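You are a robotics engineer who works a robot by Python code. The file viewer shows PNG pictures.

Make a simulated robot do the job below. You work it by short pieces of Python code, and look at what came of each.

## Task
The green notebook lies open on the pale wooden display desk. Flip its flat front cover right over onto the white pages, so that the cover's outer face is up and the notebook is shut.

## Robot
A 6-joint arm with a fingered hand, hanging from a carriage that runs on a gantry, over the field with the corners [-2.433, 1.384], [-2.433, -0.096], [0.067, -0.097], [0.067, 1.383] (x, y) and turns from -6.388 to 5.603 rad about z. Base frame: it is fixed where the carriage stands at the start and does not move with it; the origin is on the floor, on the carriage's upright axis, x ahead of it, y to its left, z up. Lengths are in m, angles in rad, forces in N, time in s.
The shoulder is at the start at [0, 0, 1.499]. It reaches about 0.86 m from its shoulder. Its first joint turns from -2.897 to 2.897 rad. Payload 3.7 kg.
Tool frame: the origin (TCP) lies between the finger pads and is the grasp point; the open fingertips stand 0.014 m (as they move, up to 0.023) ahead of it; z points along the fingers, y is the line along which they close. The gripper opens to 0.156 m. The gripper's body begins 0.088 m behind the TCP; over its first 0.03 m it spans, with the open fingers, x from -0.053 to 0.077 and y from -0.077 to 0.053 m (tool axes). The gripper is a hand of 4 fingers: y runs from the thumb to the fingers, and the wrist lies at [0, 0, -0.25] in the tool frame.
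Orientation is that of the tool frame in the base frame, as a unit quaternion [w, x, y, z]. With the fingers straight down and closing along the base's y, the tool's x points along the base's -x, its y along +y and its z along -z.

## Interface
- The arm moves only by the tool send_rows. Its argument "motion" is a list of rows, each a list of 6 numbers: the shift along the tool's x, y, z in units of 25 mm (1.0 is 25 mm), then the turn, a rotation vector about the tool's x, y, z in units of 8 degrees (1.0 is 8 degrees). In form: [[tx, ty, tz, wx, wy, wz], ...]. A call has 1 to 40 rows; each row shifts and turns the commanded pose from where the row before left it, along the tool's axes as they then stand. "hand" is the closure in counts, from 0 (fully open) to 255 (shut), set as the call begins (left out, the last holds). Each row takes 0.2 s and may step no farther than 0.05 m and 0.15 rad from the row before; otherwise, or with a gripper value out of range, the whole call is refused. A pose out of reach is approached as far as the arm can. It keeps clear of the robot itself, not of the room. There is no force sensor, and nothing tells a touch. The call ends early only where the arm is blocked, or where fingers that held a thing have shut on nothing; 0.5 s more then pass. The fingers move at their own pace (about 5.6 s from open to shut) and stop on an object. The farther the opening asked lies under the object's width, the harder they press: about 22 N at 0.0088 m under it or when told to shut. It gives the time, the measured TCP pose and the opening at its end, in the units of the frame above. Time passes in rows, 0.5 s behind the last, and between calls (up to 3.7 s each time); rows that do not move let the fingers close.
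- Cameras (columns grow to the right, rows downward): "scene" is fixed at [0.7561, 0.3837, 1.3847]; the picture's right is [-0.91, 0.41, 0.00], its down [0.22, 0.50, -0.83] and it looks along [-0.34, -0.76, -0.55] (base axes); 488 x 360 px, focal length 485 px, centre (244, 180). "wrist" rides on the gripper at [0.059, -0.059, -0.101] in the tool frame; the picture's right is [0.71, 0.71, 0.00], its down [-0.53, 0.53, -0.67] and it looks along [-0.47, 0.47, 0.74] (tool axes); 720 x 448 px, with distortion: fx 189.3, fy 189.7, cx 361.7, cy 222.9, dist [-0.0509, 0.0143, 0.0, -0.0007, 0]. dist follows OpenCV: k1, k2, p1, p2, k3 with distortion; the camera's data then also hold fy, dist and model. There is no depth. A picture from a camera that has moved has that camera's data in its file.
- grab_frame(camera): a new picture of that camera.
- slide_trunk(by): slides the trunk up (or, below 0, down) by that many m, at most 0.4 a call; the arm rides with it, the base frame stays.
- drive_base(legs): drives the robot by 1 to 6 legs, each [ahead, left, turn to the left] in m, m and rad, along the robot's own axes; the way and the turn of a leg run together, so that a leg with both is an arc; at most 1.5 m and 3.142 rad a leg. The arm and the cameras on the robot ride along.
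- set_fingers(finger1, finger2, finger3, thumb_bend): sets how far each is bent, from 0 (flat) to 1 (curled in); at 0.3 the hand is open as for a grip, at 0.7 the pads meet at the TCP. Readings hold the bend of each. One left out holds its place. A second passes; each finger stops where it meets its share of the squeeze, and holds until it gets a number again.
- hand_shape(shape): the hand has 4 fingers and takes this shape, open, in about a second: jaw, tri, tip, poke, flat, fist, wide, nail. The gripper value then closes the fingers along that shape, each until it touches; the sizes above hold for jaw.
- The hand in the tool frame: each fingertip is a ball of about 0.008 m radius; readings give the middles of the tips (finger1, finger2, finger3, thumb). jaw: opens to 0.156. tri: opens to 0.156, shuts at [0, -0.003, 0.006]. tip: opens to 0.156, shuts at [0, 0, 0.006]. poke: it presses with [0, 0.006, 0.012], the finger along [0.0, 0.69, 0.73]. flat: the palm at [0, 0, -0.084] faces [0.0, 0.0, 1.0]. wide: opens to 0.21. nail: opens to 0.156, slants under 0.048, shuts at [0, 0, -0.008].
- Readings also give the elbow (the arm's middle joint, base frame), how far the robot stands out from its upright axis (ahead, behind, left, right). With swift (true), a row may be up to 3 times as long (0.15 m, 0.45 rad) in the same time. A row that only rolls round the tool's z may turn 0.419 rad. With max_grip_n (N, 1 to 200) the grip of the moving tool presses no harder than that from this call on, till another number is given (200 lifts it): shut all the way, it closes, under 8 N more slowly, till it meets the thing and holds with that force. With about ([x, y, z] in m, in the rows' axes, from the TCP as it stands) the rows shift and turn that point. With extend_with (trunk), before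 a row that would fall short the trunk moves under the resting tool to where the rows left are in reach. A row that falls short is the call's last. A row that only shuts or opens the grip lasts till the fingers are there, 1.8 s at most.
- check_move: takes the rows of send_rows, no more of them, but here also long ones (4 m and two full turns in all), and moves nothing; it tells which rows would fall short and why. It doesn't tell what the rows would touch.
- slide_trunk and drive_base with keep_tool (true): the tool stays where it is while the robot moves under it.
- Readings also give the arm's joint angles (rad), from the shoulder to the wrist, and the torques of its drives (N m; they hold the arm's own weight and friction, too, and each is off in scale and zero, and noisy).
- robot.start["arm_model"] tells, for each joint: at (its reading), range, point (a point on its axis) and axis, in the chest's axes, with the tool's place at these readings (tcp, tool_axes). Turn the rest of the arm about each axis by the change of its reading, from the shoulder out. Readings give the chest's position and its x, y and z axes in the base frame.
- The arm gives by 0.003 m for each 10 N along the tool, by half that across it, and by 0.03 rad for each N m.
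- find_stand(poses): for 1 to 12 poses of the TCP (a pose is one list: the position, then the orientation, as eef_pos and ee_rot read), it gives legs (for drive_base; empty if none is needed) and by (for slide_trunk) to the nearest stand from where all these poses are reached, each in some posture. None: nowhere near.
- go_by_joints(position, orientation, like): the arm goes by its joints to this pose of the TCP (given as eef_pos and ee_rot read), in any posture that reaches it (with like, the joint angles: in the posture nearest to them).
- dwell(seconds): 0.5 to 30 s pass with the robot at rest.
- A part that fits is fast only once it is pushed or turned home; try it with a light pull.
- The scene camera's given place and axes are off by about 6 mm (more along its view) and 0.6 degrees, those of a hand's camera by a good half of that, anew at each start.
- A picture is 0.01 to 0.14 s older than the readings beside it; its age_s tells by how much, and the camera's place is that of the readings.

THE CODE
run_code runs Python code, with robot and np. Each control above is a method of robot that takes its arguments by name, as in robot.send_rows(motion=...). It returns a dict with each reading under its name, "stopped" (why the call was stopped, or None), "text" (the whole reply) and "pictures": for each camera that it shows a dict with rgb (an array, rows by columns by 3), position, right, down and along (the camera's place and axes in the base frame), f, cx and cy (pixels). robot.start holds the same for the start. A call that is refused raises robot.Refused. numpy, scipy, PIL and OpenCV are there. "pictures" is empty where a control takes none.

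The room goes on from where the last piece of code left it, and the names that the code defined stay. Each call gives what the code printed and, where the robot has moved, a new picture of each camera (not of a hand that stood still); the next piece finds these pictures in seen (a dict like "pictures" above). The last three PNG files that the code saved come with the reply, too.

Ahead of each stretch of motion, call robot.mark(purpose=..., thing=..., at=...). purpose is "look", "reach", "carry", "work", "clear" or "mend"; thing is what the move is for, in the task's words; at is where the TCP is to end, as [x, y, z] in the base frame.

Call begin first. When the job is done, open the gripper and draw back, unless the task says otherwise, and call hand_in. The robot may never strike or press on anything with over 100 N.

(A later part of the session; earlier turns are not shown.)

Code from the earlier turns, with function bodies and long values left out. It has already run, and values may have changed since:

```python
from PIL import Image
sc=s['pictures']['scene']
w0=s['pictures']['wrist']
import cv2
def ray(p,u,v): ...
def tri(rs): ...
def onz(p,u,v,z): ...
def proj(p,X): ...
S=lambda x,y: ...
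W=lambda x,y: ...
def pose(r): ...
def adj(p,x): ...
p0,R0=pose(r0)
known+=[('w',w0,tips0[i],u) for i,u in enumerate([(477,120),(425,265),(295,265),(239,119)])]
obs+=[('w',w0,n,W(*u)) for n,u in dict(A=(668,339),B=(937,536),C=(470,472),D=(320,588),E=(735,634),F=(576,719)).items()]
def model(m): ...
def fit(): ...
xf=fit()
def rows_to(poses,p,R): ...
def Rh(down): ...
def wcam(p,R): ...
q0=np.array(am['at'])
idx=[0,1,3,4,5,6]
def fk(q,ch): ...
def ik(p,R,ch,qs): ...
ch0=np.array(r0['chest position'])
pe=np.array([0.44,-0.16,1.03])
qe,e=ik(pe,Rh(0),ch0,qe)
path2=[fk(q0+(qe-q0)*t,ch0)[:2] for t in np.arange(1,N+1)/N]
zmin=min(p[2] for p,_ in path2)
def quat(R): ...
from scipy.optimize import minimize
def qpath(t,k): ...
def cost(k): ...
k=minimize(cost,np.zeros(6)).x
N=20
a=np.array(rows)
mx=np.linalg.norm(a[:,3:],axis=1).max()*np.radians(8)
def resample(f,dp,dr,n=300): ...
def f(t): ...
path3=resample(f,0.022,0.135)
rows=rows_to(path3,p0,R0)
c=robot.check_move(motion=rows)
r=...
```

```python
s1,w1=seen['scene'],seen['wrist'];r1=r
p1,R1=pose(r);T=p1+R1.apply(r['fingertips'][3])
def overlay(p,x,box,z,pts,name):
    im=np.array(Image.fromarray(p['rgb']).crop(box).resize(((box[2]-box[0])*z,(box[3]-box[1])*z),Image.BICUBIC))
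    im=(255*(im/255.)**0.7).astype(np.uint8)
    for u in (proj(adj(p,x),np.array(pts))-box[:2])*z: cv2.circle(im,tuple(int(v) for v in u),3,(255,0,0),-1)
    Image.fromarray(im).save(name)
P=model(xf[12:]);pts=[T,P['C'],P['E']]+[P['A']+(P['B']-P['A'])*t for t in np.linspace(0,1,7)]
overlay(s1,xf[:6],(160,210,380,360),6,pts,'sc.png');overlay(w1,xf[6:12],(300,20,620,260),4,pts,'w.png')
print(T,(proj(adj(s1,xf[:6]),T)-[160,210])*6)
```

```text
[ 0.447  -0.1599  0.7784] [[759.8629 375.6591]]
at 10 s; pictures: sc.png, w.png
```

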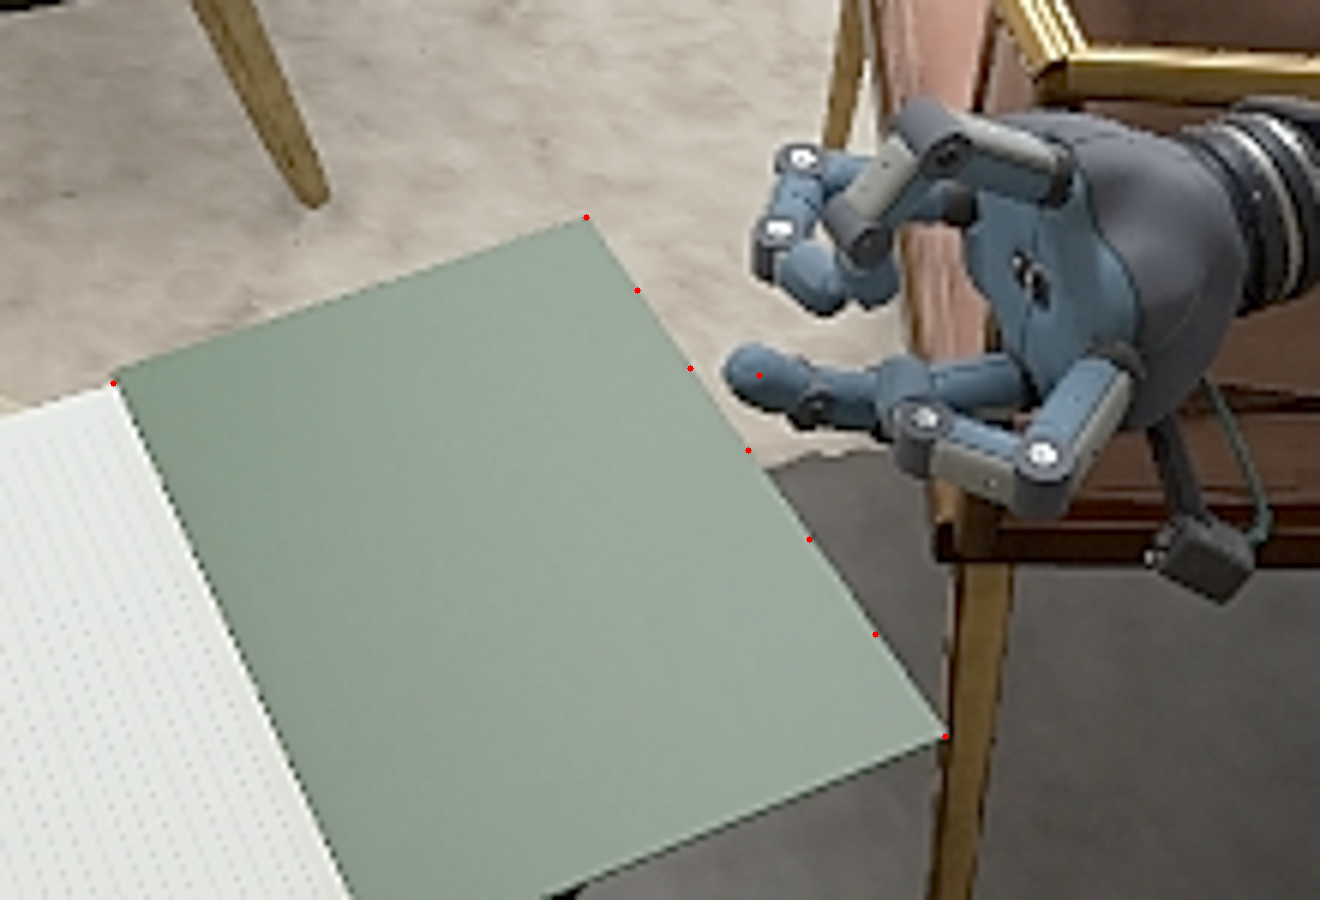

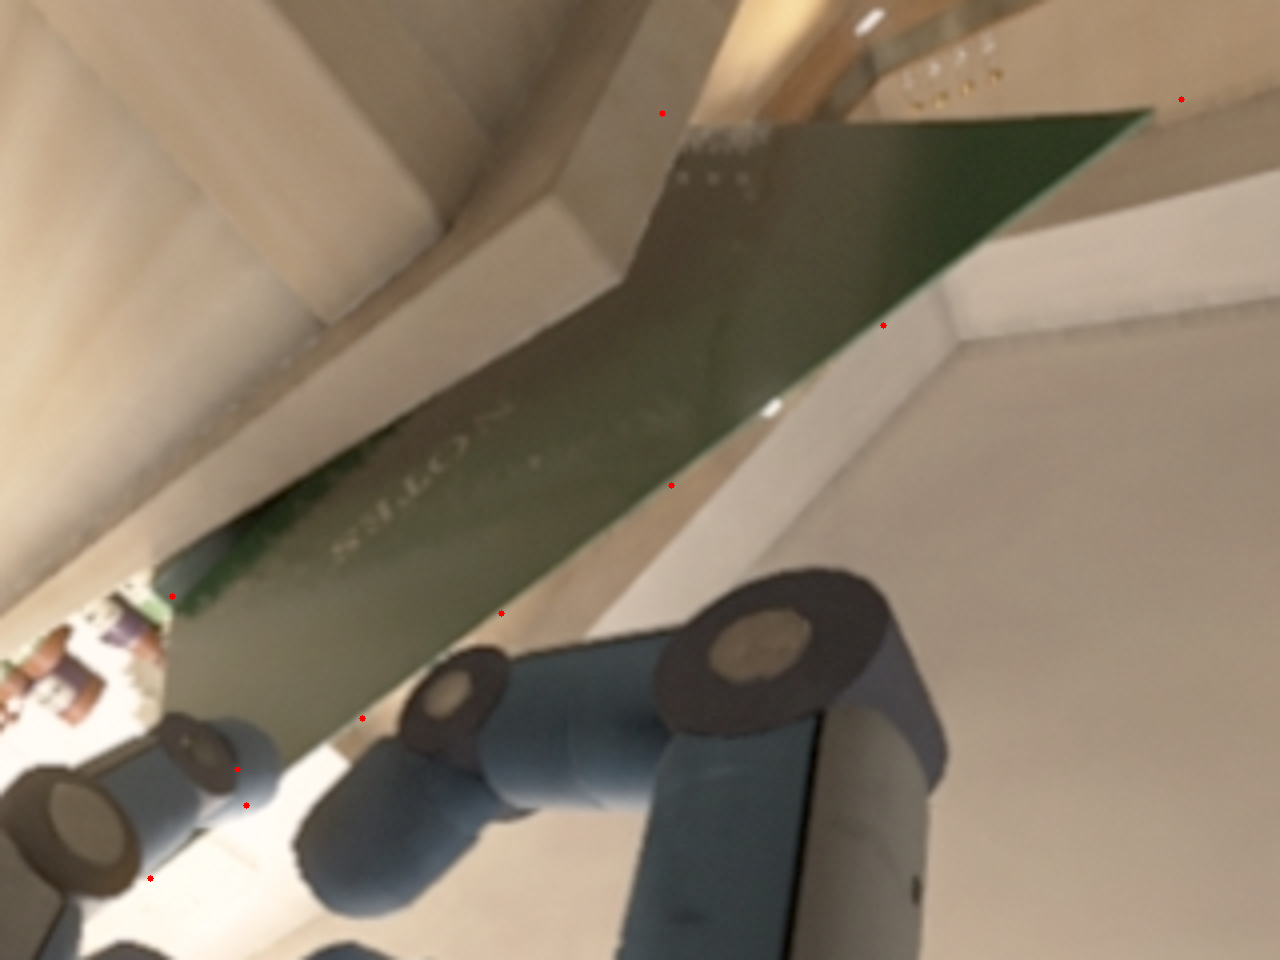

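```python
W1=lambda x,y:(300+x/4,20+y/4)
known+=[('s',s1,T,(160+754/6,210+373/6)),('w',w1,T,W1(232,768))]
obs+=[('w',w1,'B',W1(1155,110))]
xf=fit();P=model(xf[12:]);wa=adj(w1,xf[6:12]);sa=adj(s1,xf[:6])
for u in [(870,327),(660,480),(490,607),(300,757)]:
    o,d=ray(wa,*W1(*u));print('edge',o+d*(P['A'][0]-o[0])/d[0])
print('hinge end',tri([ray(wa,*W1(173,604)),ray(sa,160+113/6,210+373/6),ray(adj(w0,xf[6:12]),*W(476,470))]))
o,d=ray(wa,*W1(153,572));print('book bottom',o+d*(P['C'][0]-o[0])/d[0])
print('desk corner',onz(wa,*W1(622,280),0.785))
```

```text
cost 9.21852319121673 
cams [-0.0045 -0.0006  0.0035 -0.0005 -0.0088  0.0029  0.0009 -0.002   0.0021
  0.0097  0.0017 -0.0008] 
model [ 0.6236 -0.2178  0.7943 -0.0008  0.2065  0.1457  0.1481  0.8026  0.0004] 
sd [0.0015 0.0015 0.0018 0.0044 0.002  0.0013 0.0012 0.0013 0.0012]
{'C': array([ 0.6236, -0.2178,  0.7943]), 'D': array([ 0.7693, -0.2179,  0.7943]), 'E': array([ 0.6238, -0.0113,  0.7943]), 'F': array([ 0.7695, -0.0114,  0.7943]), 'A': array([ 0.4755, -0.2181,  0.8026]), 'B': array([ 0.4757, -0.0107,  0.8026])}
edge [ 0.4755 -0.0449  0.8024]
edge [ 0.4755 -0.0791  0.8013]
edge [ 0.4755 -0.1136  0.8007]
edge [ 0.4755 -0.1636  0.8015]
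hinge end (array([ 0.6212, -0.2183,  0.7958]), [0.0014, 0.0023, 0.0027])
book bottom [ 0.6236 -0.2136  0.7829]
desk corner [ 0.5173 -0.0604  0.785 ]
at 10 s; pictures: none, as the robot has not moved
```

```python
H=np.array([0.623,-0.12,0.796]);rad=0.133;tipo=np.array([0,0,0.0056])
def arc(th):
    t=np.radians(th);R_=Rh(np.interp(th,[0,45,120,180],[0,0,28,50]))
    return H+rad*np.array([-np.cos(t),0,np.sin(t)])+0.009*np.array([-np.sin(t),0,-np.cos(t)])-R_.apply(tipo),R_
pa=arc(0)[0];c1=np.array([pa[0]-0.003,pa[1],p1[2]])
path=[((1-t)**2*p1+2*t*(1-t)*c1+t*t*pa,Rh(0)) for t in (0.12,0.27,0.45,0.68,1)]+[arc(th) for th in np.arange(5,66,5)]
rows=rows_to(path,p1,R1)
c=robot.check_move(motion=rows_to(path+[arc(th) for th in np.arange(70,126,5)],p1,R1));print(c['text'])
if c['text'].startswith('every row'):
    robot.mark(purpose="work",thing="green notebook's front cover",at=path[-1][0].tolist())
    r=robot.send_rows(motion=rows);print(r['text']);print(path[-1][0])
```

```text
every row is in reach
fingertips at the last pose, as now bent (base frame): [[0.658, -0.097, 0.93], [0.67, -0.12, 0.95], [0.658, -0.143, 0.93], [0.691, -0.12, 0.912]]
time_s: 13.7
eef_pos: [0.5518, -0.1198, 0.9155]
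ee_rot: [0.468, 0.53, 0.532, 0.466]
opening: 0.0
shape: poke
bend: [0.76, 0.76, 0.76, 0.9]
fingertips: [[0.0232, 0.0, -0.0315], [-0.0001, 0.0232, -0.0315], [-0.0229, 0.0004, -0.0317], [0.0005, -0.0003, 0.0056]]
joint angles: [0.482, 0.091, 0.0, 1.646, -0.497, -0.272, 0.075]
joint torques: [-1.82, 9.36, -1.99, 5.95, 0.34, 1.48, -0.18]
elbow: [0.0591, -0.0298, 0.9409]
joints allow a turn about the tool's z of: [2.793, -2.967]
trunk travel left (down, up): [-0.341, 0.338]
robot x, y, heading: [0.0012, -0.0018, -0.003]
stands out: [0.569, 0.094, 0.094, 0.203]
chest position: [0.0002, -0.0008, 1.2748]
chest axes: [[1.0, 0.0, -0.0001], [0.0, 1.0, 0.0], [0.0001, 0.0, 1.0]]
[ 0.5531 -0.12    0.9135]
at 14 s; pictures: scene, wrist
```

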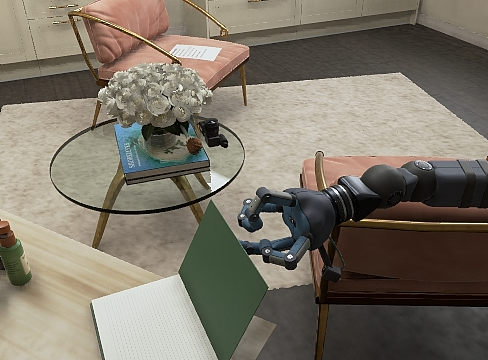

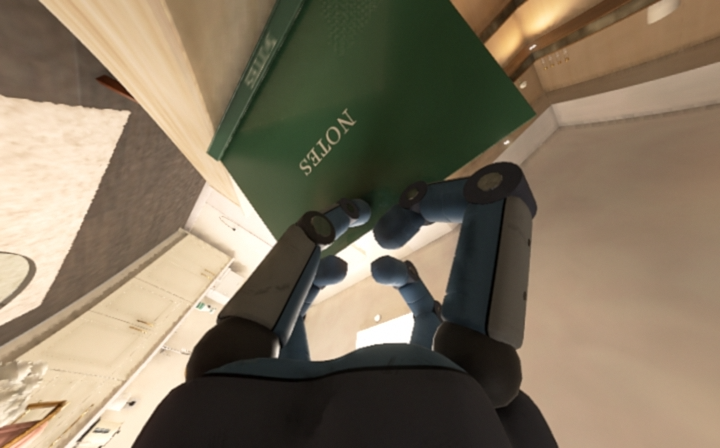

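```python
last=path[-1];path=[arc(th) for th in np.arange(70,121,5)]
robot.mark(purpose="work",thing="green notebook's front cover",at=path[-1][0].tolist())
r=robot.send_rows(motion=rows_to(path,*last));print(r['text']);print(path[-1][0])
```

```text
time_s: 16.3
eef_pos: [0.6753, -0.1198, 0.9193]
ee_rot: [0.364, 0.605, 0.606, 0.366]
opening: 0.0
shape: poke
bend: [0.76, 0.76, 0.76, 0.9]
fingertips: [[0.0232, 0.0, -0.0315], [-0.0001, 0.0232, -0.0315], [-0.0229, 0.0004, -0.0317], [0.0005, -0.0003, 0.0056]]
joint angles: [0.318, 0.555, 0.0, 1.274, -0.384, -0.728, 0.108]
joint torques: [-1.52, 17.69, -1.33, 5.62, 0.15, 1.39, -0.25]
elbow: [0.1961, -0.0664, 1.0044]
joints allow a turn about the tool's z of: [2.793, -2.967]
trunk travel left (down, up): [-0.341, 0.338]
robot x, y, heading: [0.0012, -0.0018, -0.003]
stands out: [0.691, 0.094, 0.094, 0.203]
chest position: [0.0001, -0.0007, 1.2748]
chest axes: [[1.0, 0.0, -0.0002], [0.0, 1.0, 0.0001], [0.0002, -0.0001, 1.0]]
[ 0.6768 -0.12    0.9183]
at 16 s; pictures: scene, wrist
```

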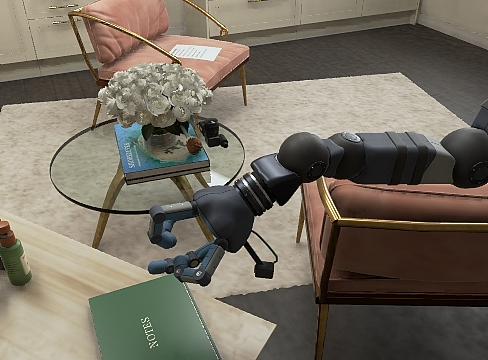

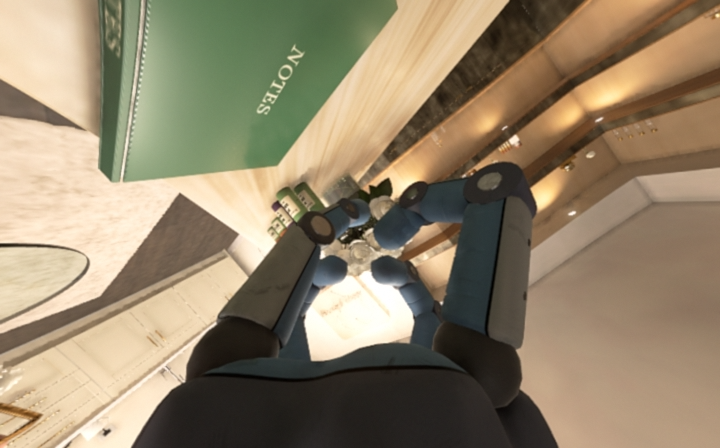

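```python
s2,w2=adj(seen['scene'],xf[:6]),adj(seen['wrist'],xf[6:12])
X,e=tri([ray(s2,88.5,299.3),ray(w2,278,166)]);print('cover corner',X,e,'page corner was',P['D'])
if abs(X[2]-P['D'][2])<0.007:
    last=path[-1];pr=np.array([0.54,-0.13,1.02])
    robot.mark(purpose="clear",thing="green notebook",at=pr.tolist())
    r=robot.send_rows(motion=rows_to([(last[0]+(pr-last[0])*t,last[1]) for t in (0.1,0.28,0.5,0.72,0.9,1)],*last))
    r=robot.hand_shape(shape='jaw');print(r['text'])
g=robot.grab_frame(camera='scene')['pictures']['scene']
Image.fromarray(np.hstack([sc['rgb'][200:,:300],g['rgb'][200:,:300]])).resize((1800,480),Image.BICUBIC).save('sc.png')
```

```text
cover corner [ 0.7735 -0.2172  0.799 ] [0.0001, 0.0001] page corner was [ 0.7693 -0.2179  0.7943]
time_s: 18.8
eef_pos: [0.543, -0.1302, 1.0183]
ee_rot: [0.365, 0.607, 0.604, 0.365]
opening: 0.151
shape: jaw
bend: [0.31, 0.31, 0.31, 0.32]
fingertips: [[0.083, -0.0003, 0.0082], [-0.0004, 0.0832, 0.0066], [-0.0838, -0.0009, 0.0072], [0.0008, -0.0825, 0.0081]]
joint angles: [0.595, 0.501, 0.0, 2.016, -1.471, -1.051, 1.152]
joint torques: [-1.78, 14.25, -1.41, 3.81, 1.33, 0.67, -0.24]
elbow: [0.1588, -0.1062, 0.9945]
trunk travel left (down, up): [-0.341, 0.338]
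robot x, y, heading: [0.0012, -0.0018, -0.003]
stands out: [0.599, 0.094, 0.094, 0.247]
chest position: [0.0003, -0.0008, 1.2748]
chest axes: [[1.0, 0.0, 0.0], [0.0, 1.0, 0.0], [0.0, 0.0, 1.0]]
at 19 s; pictures: scene, wrist, sc.png
```

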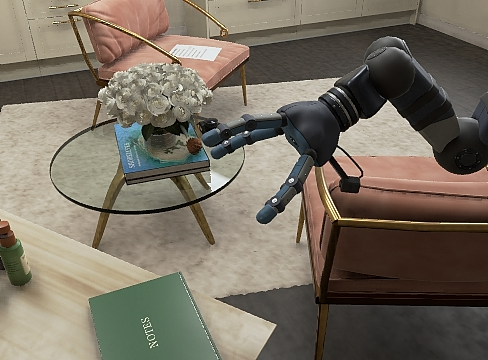

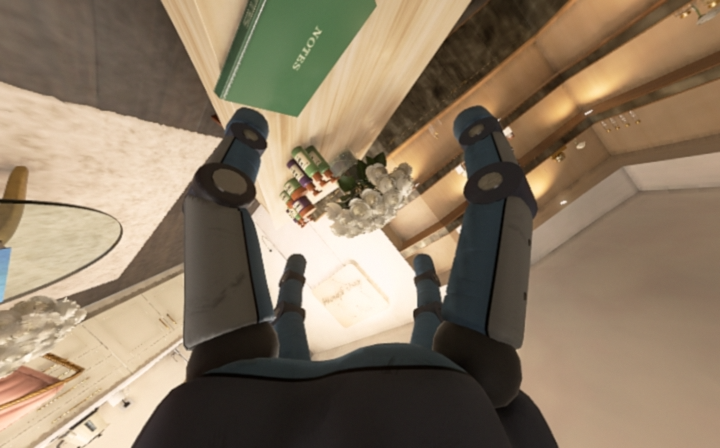

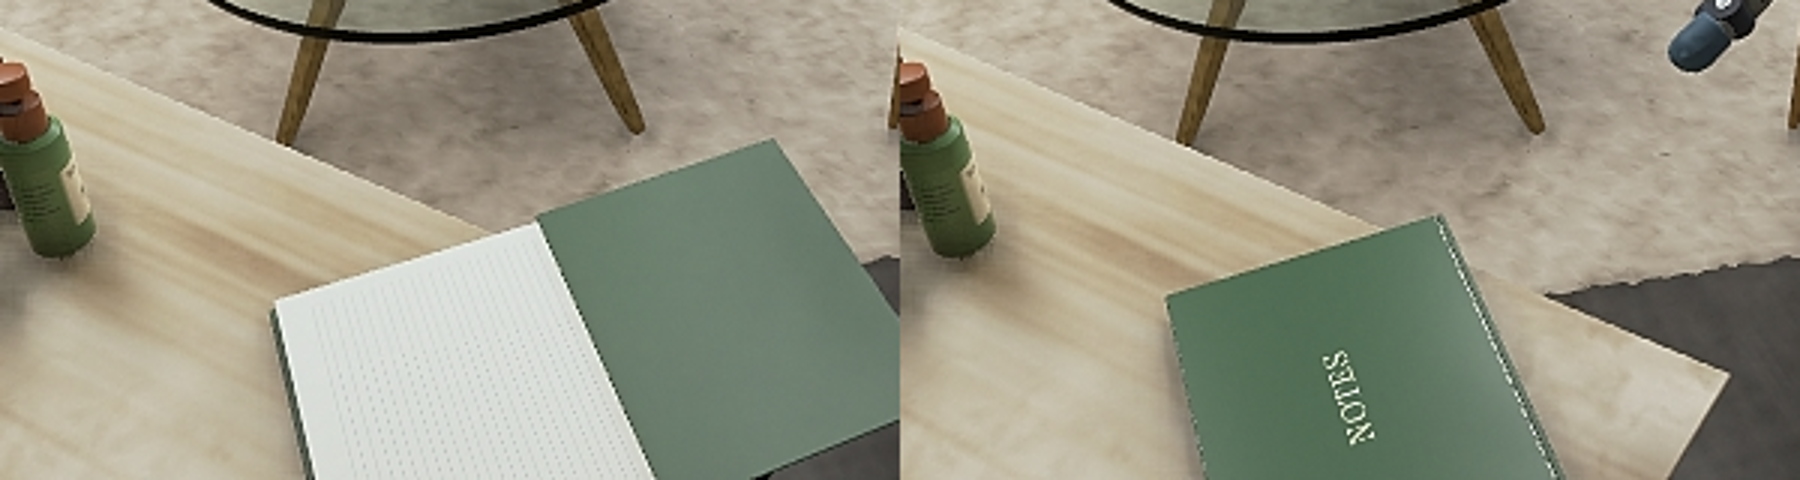

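Request:
hand_in()

```text
Handed in.
```

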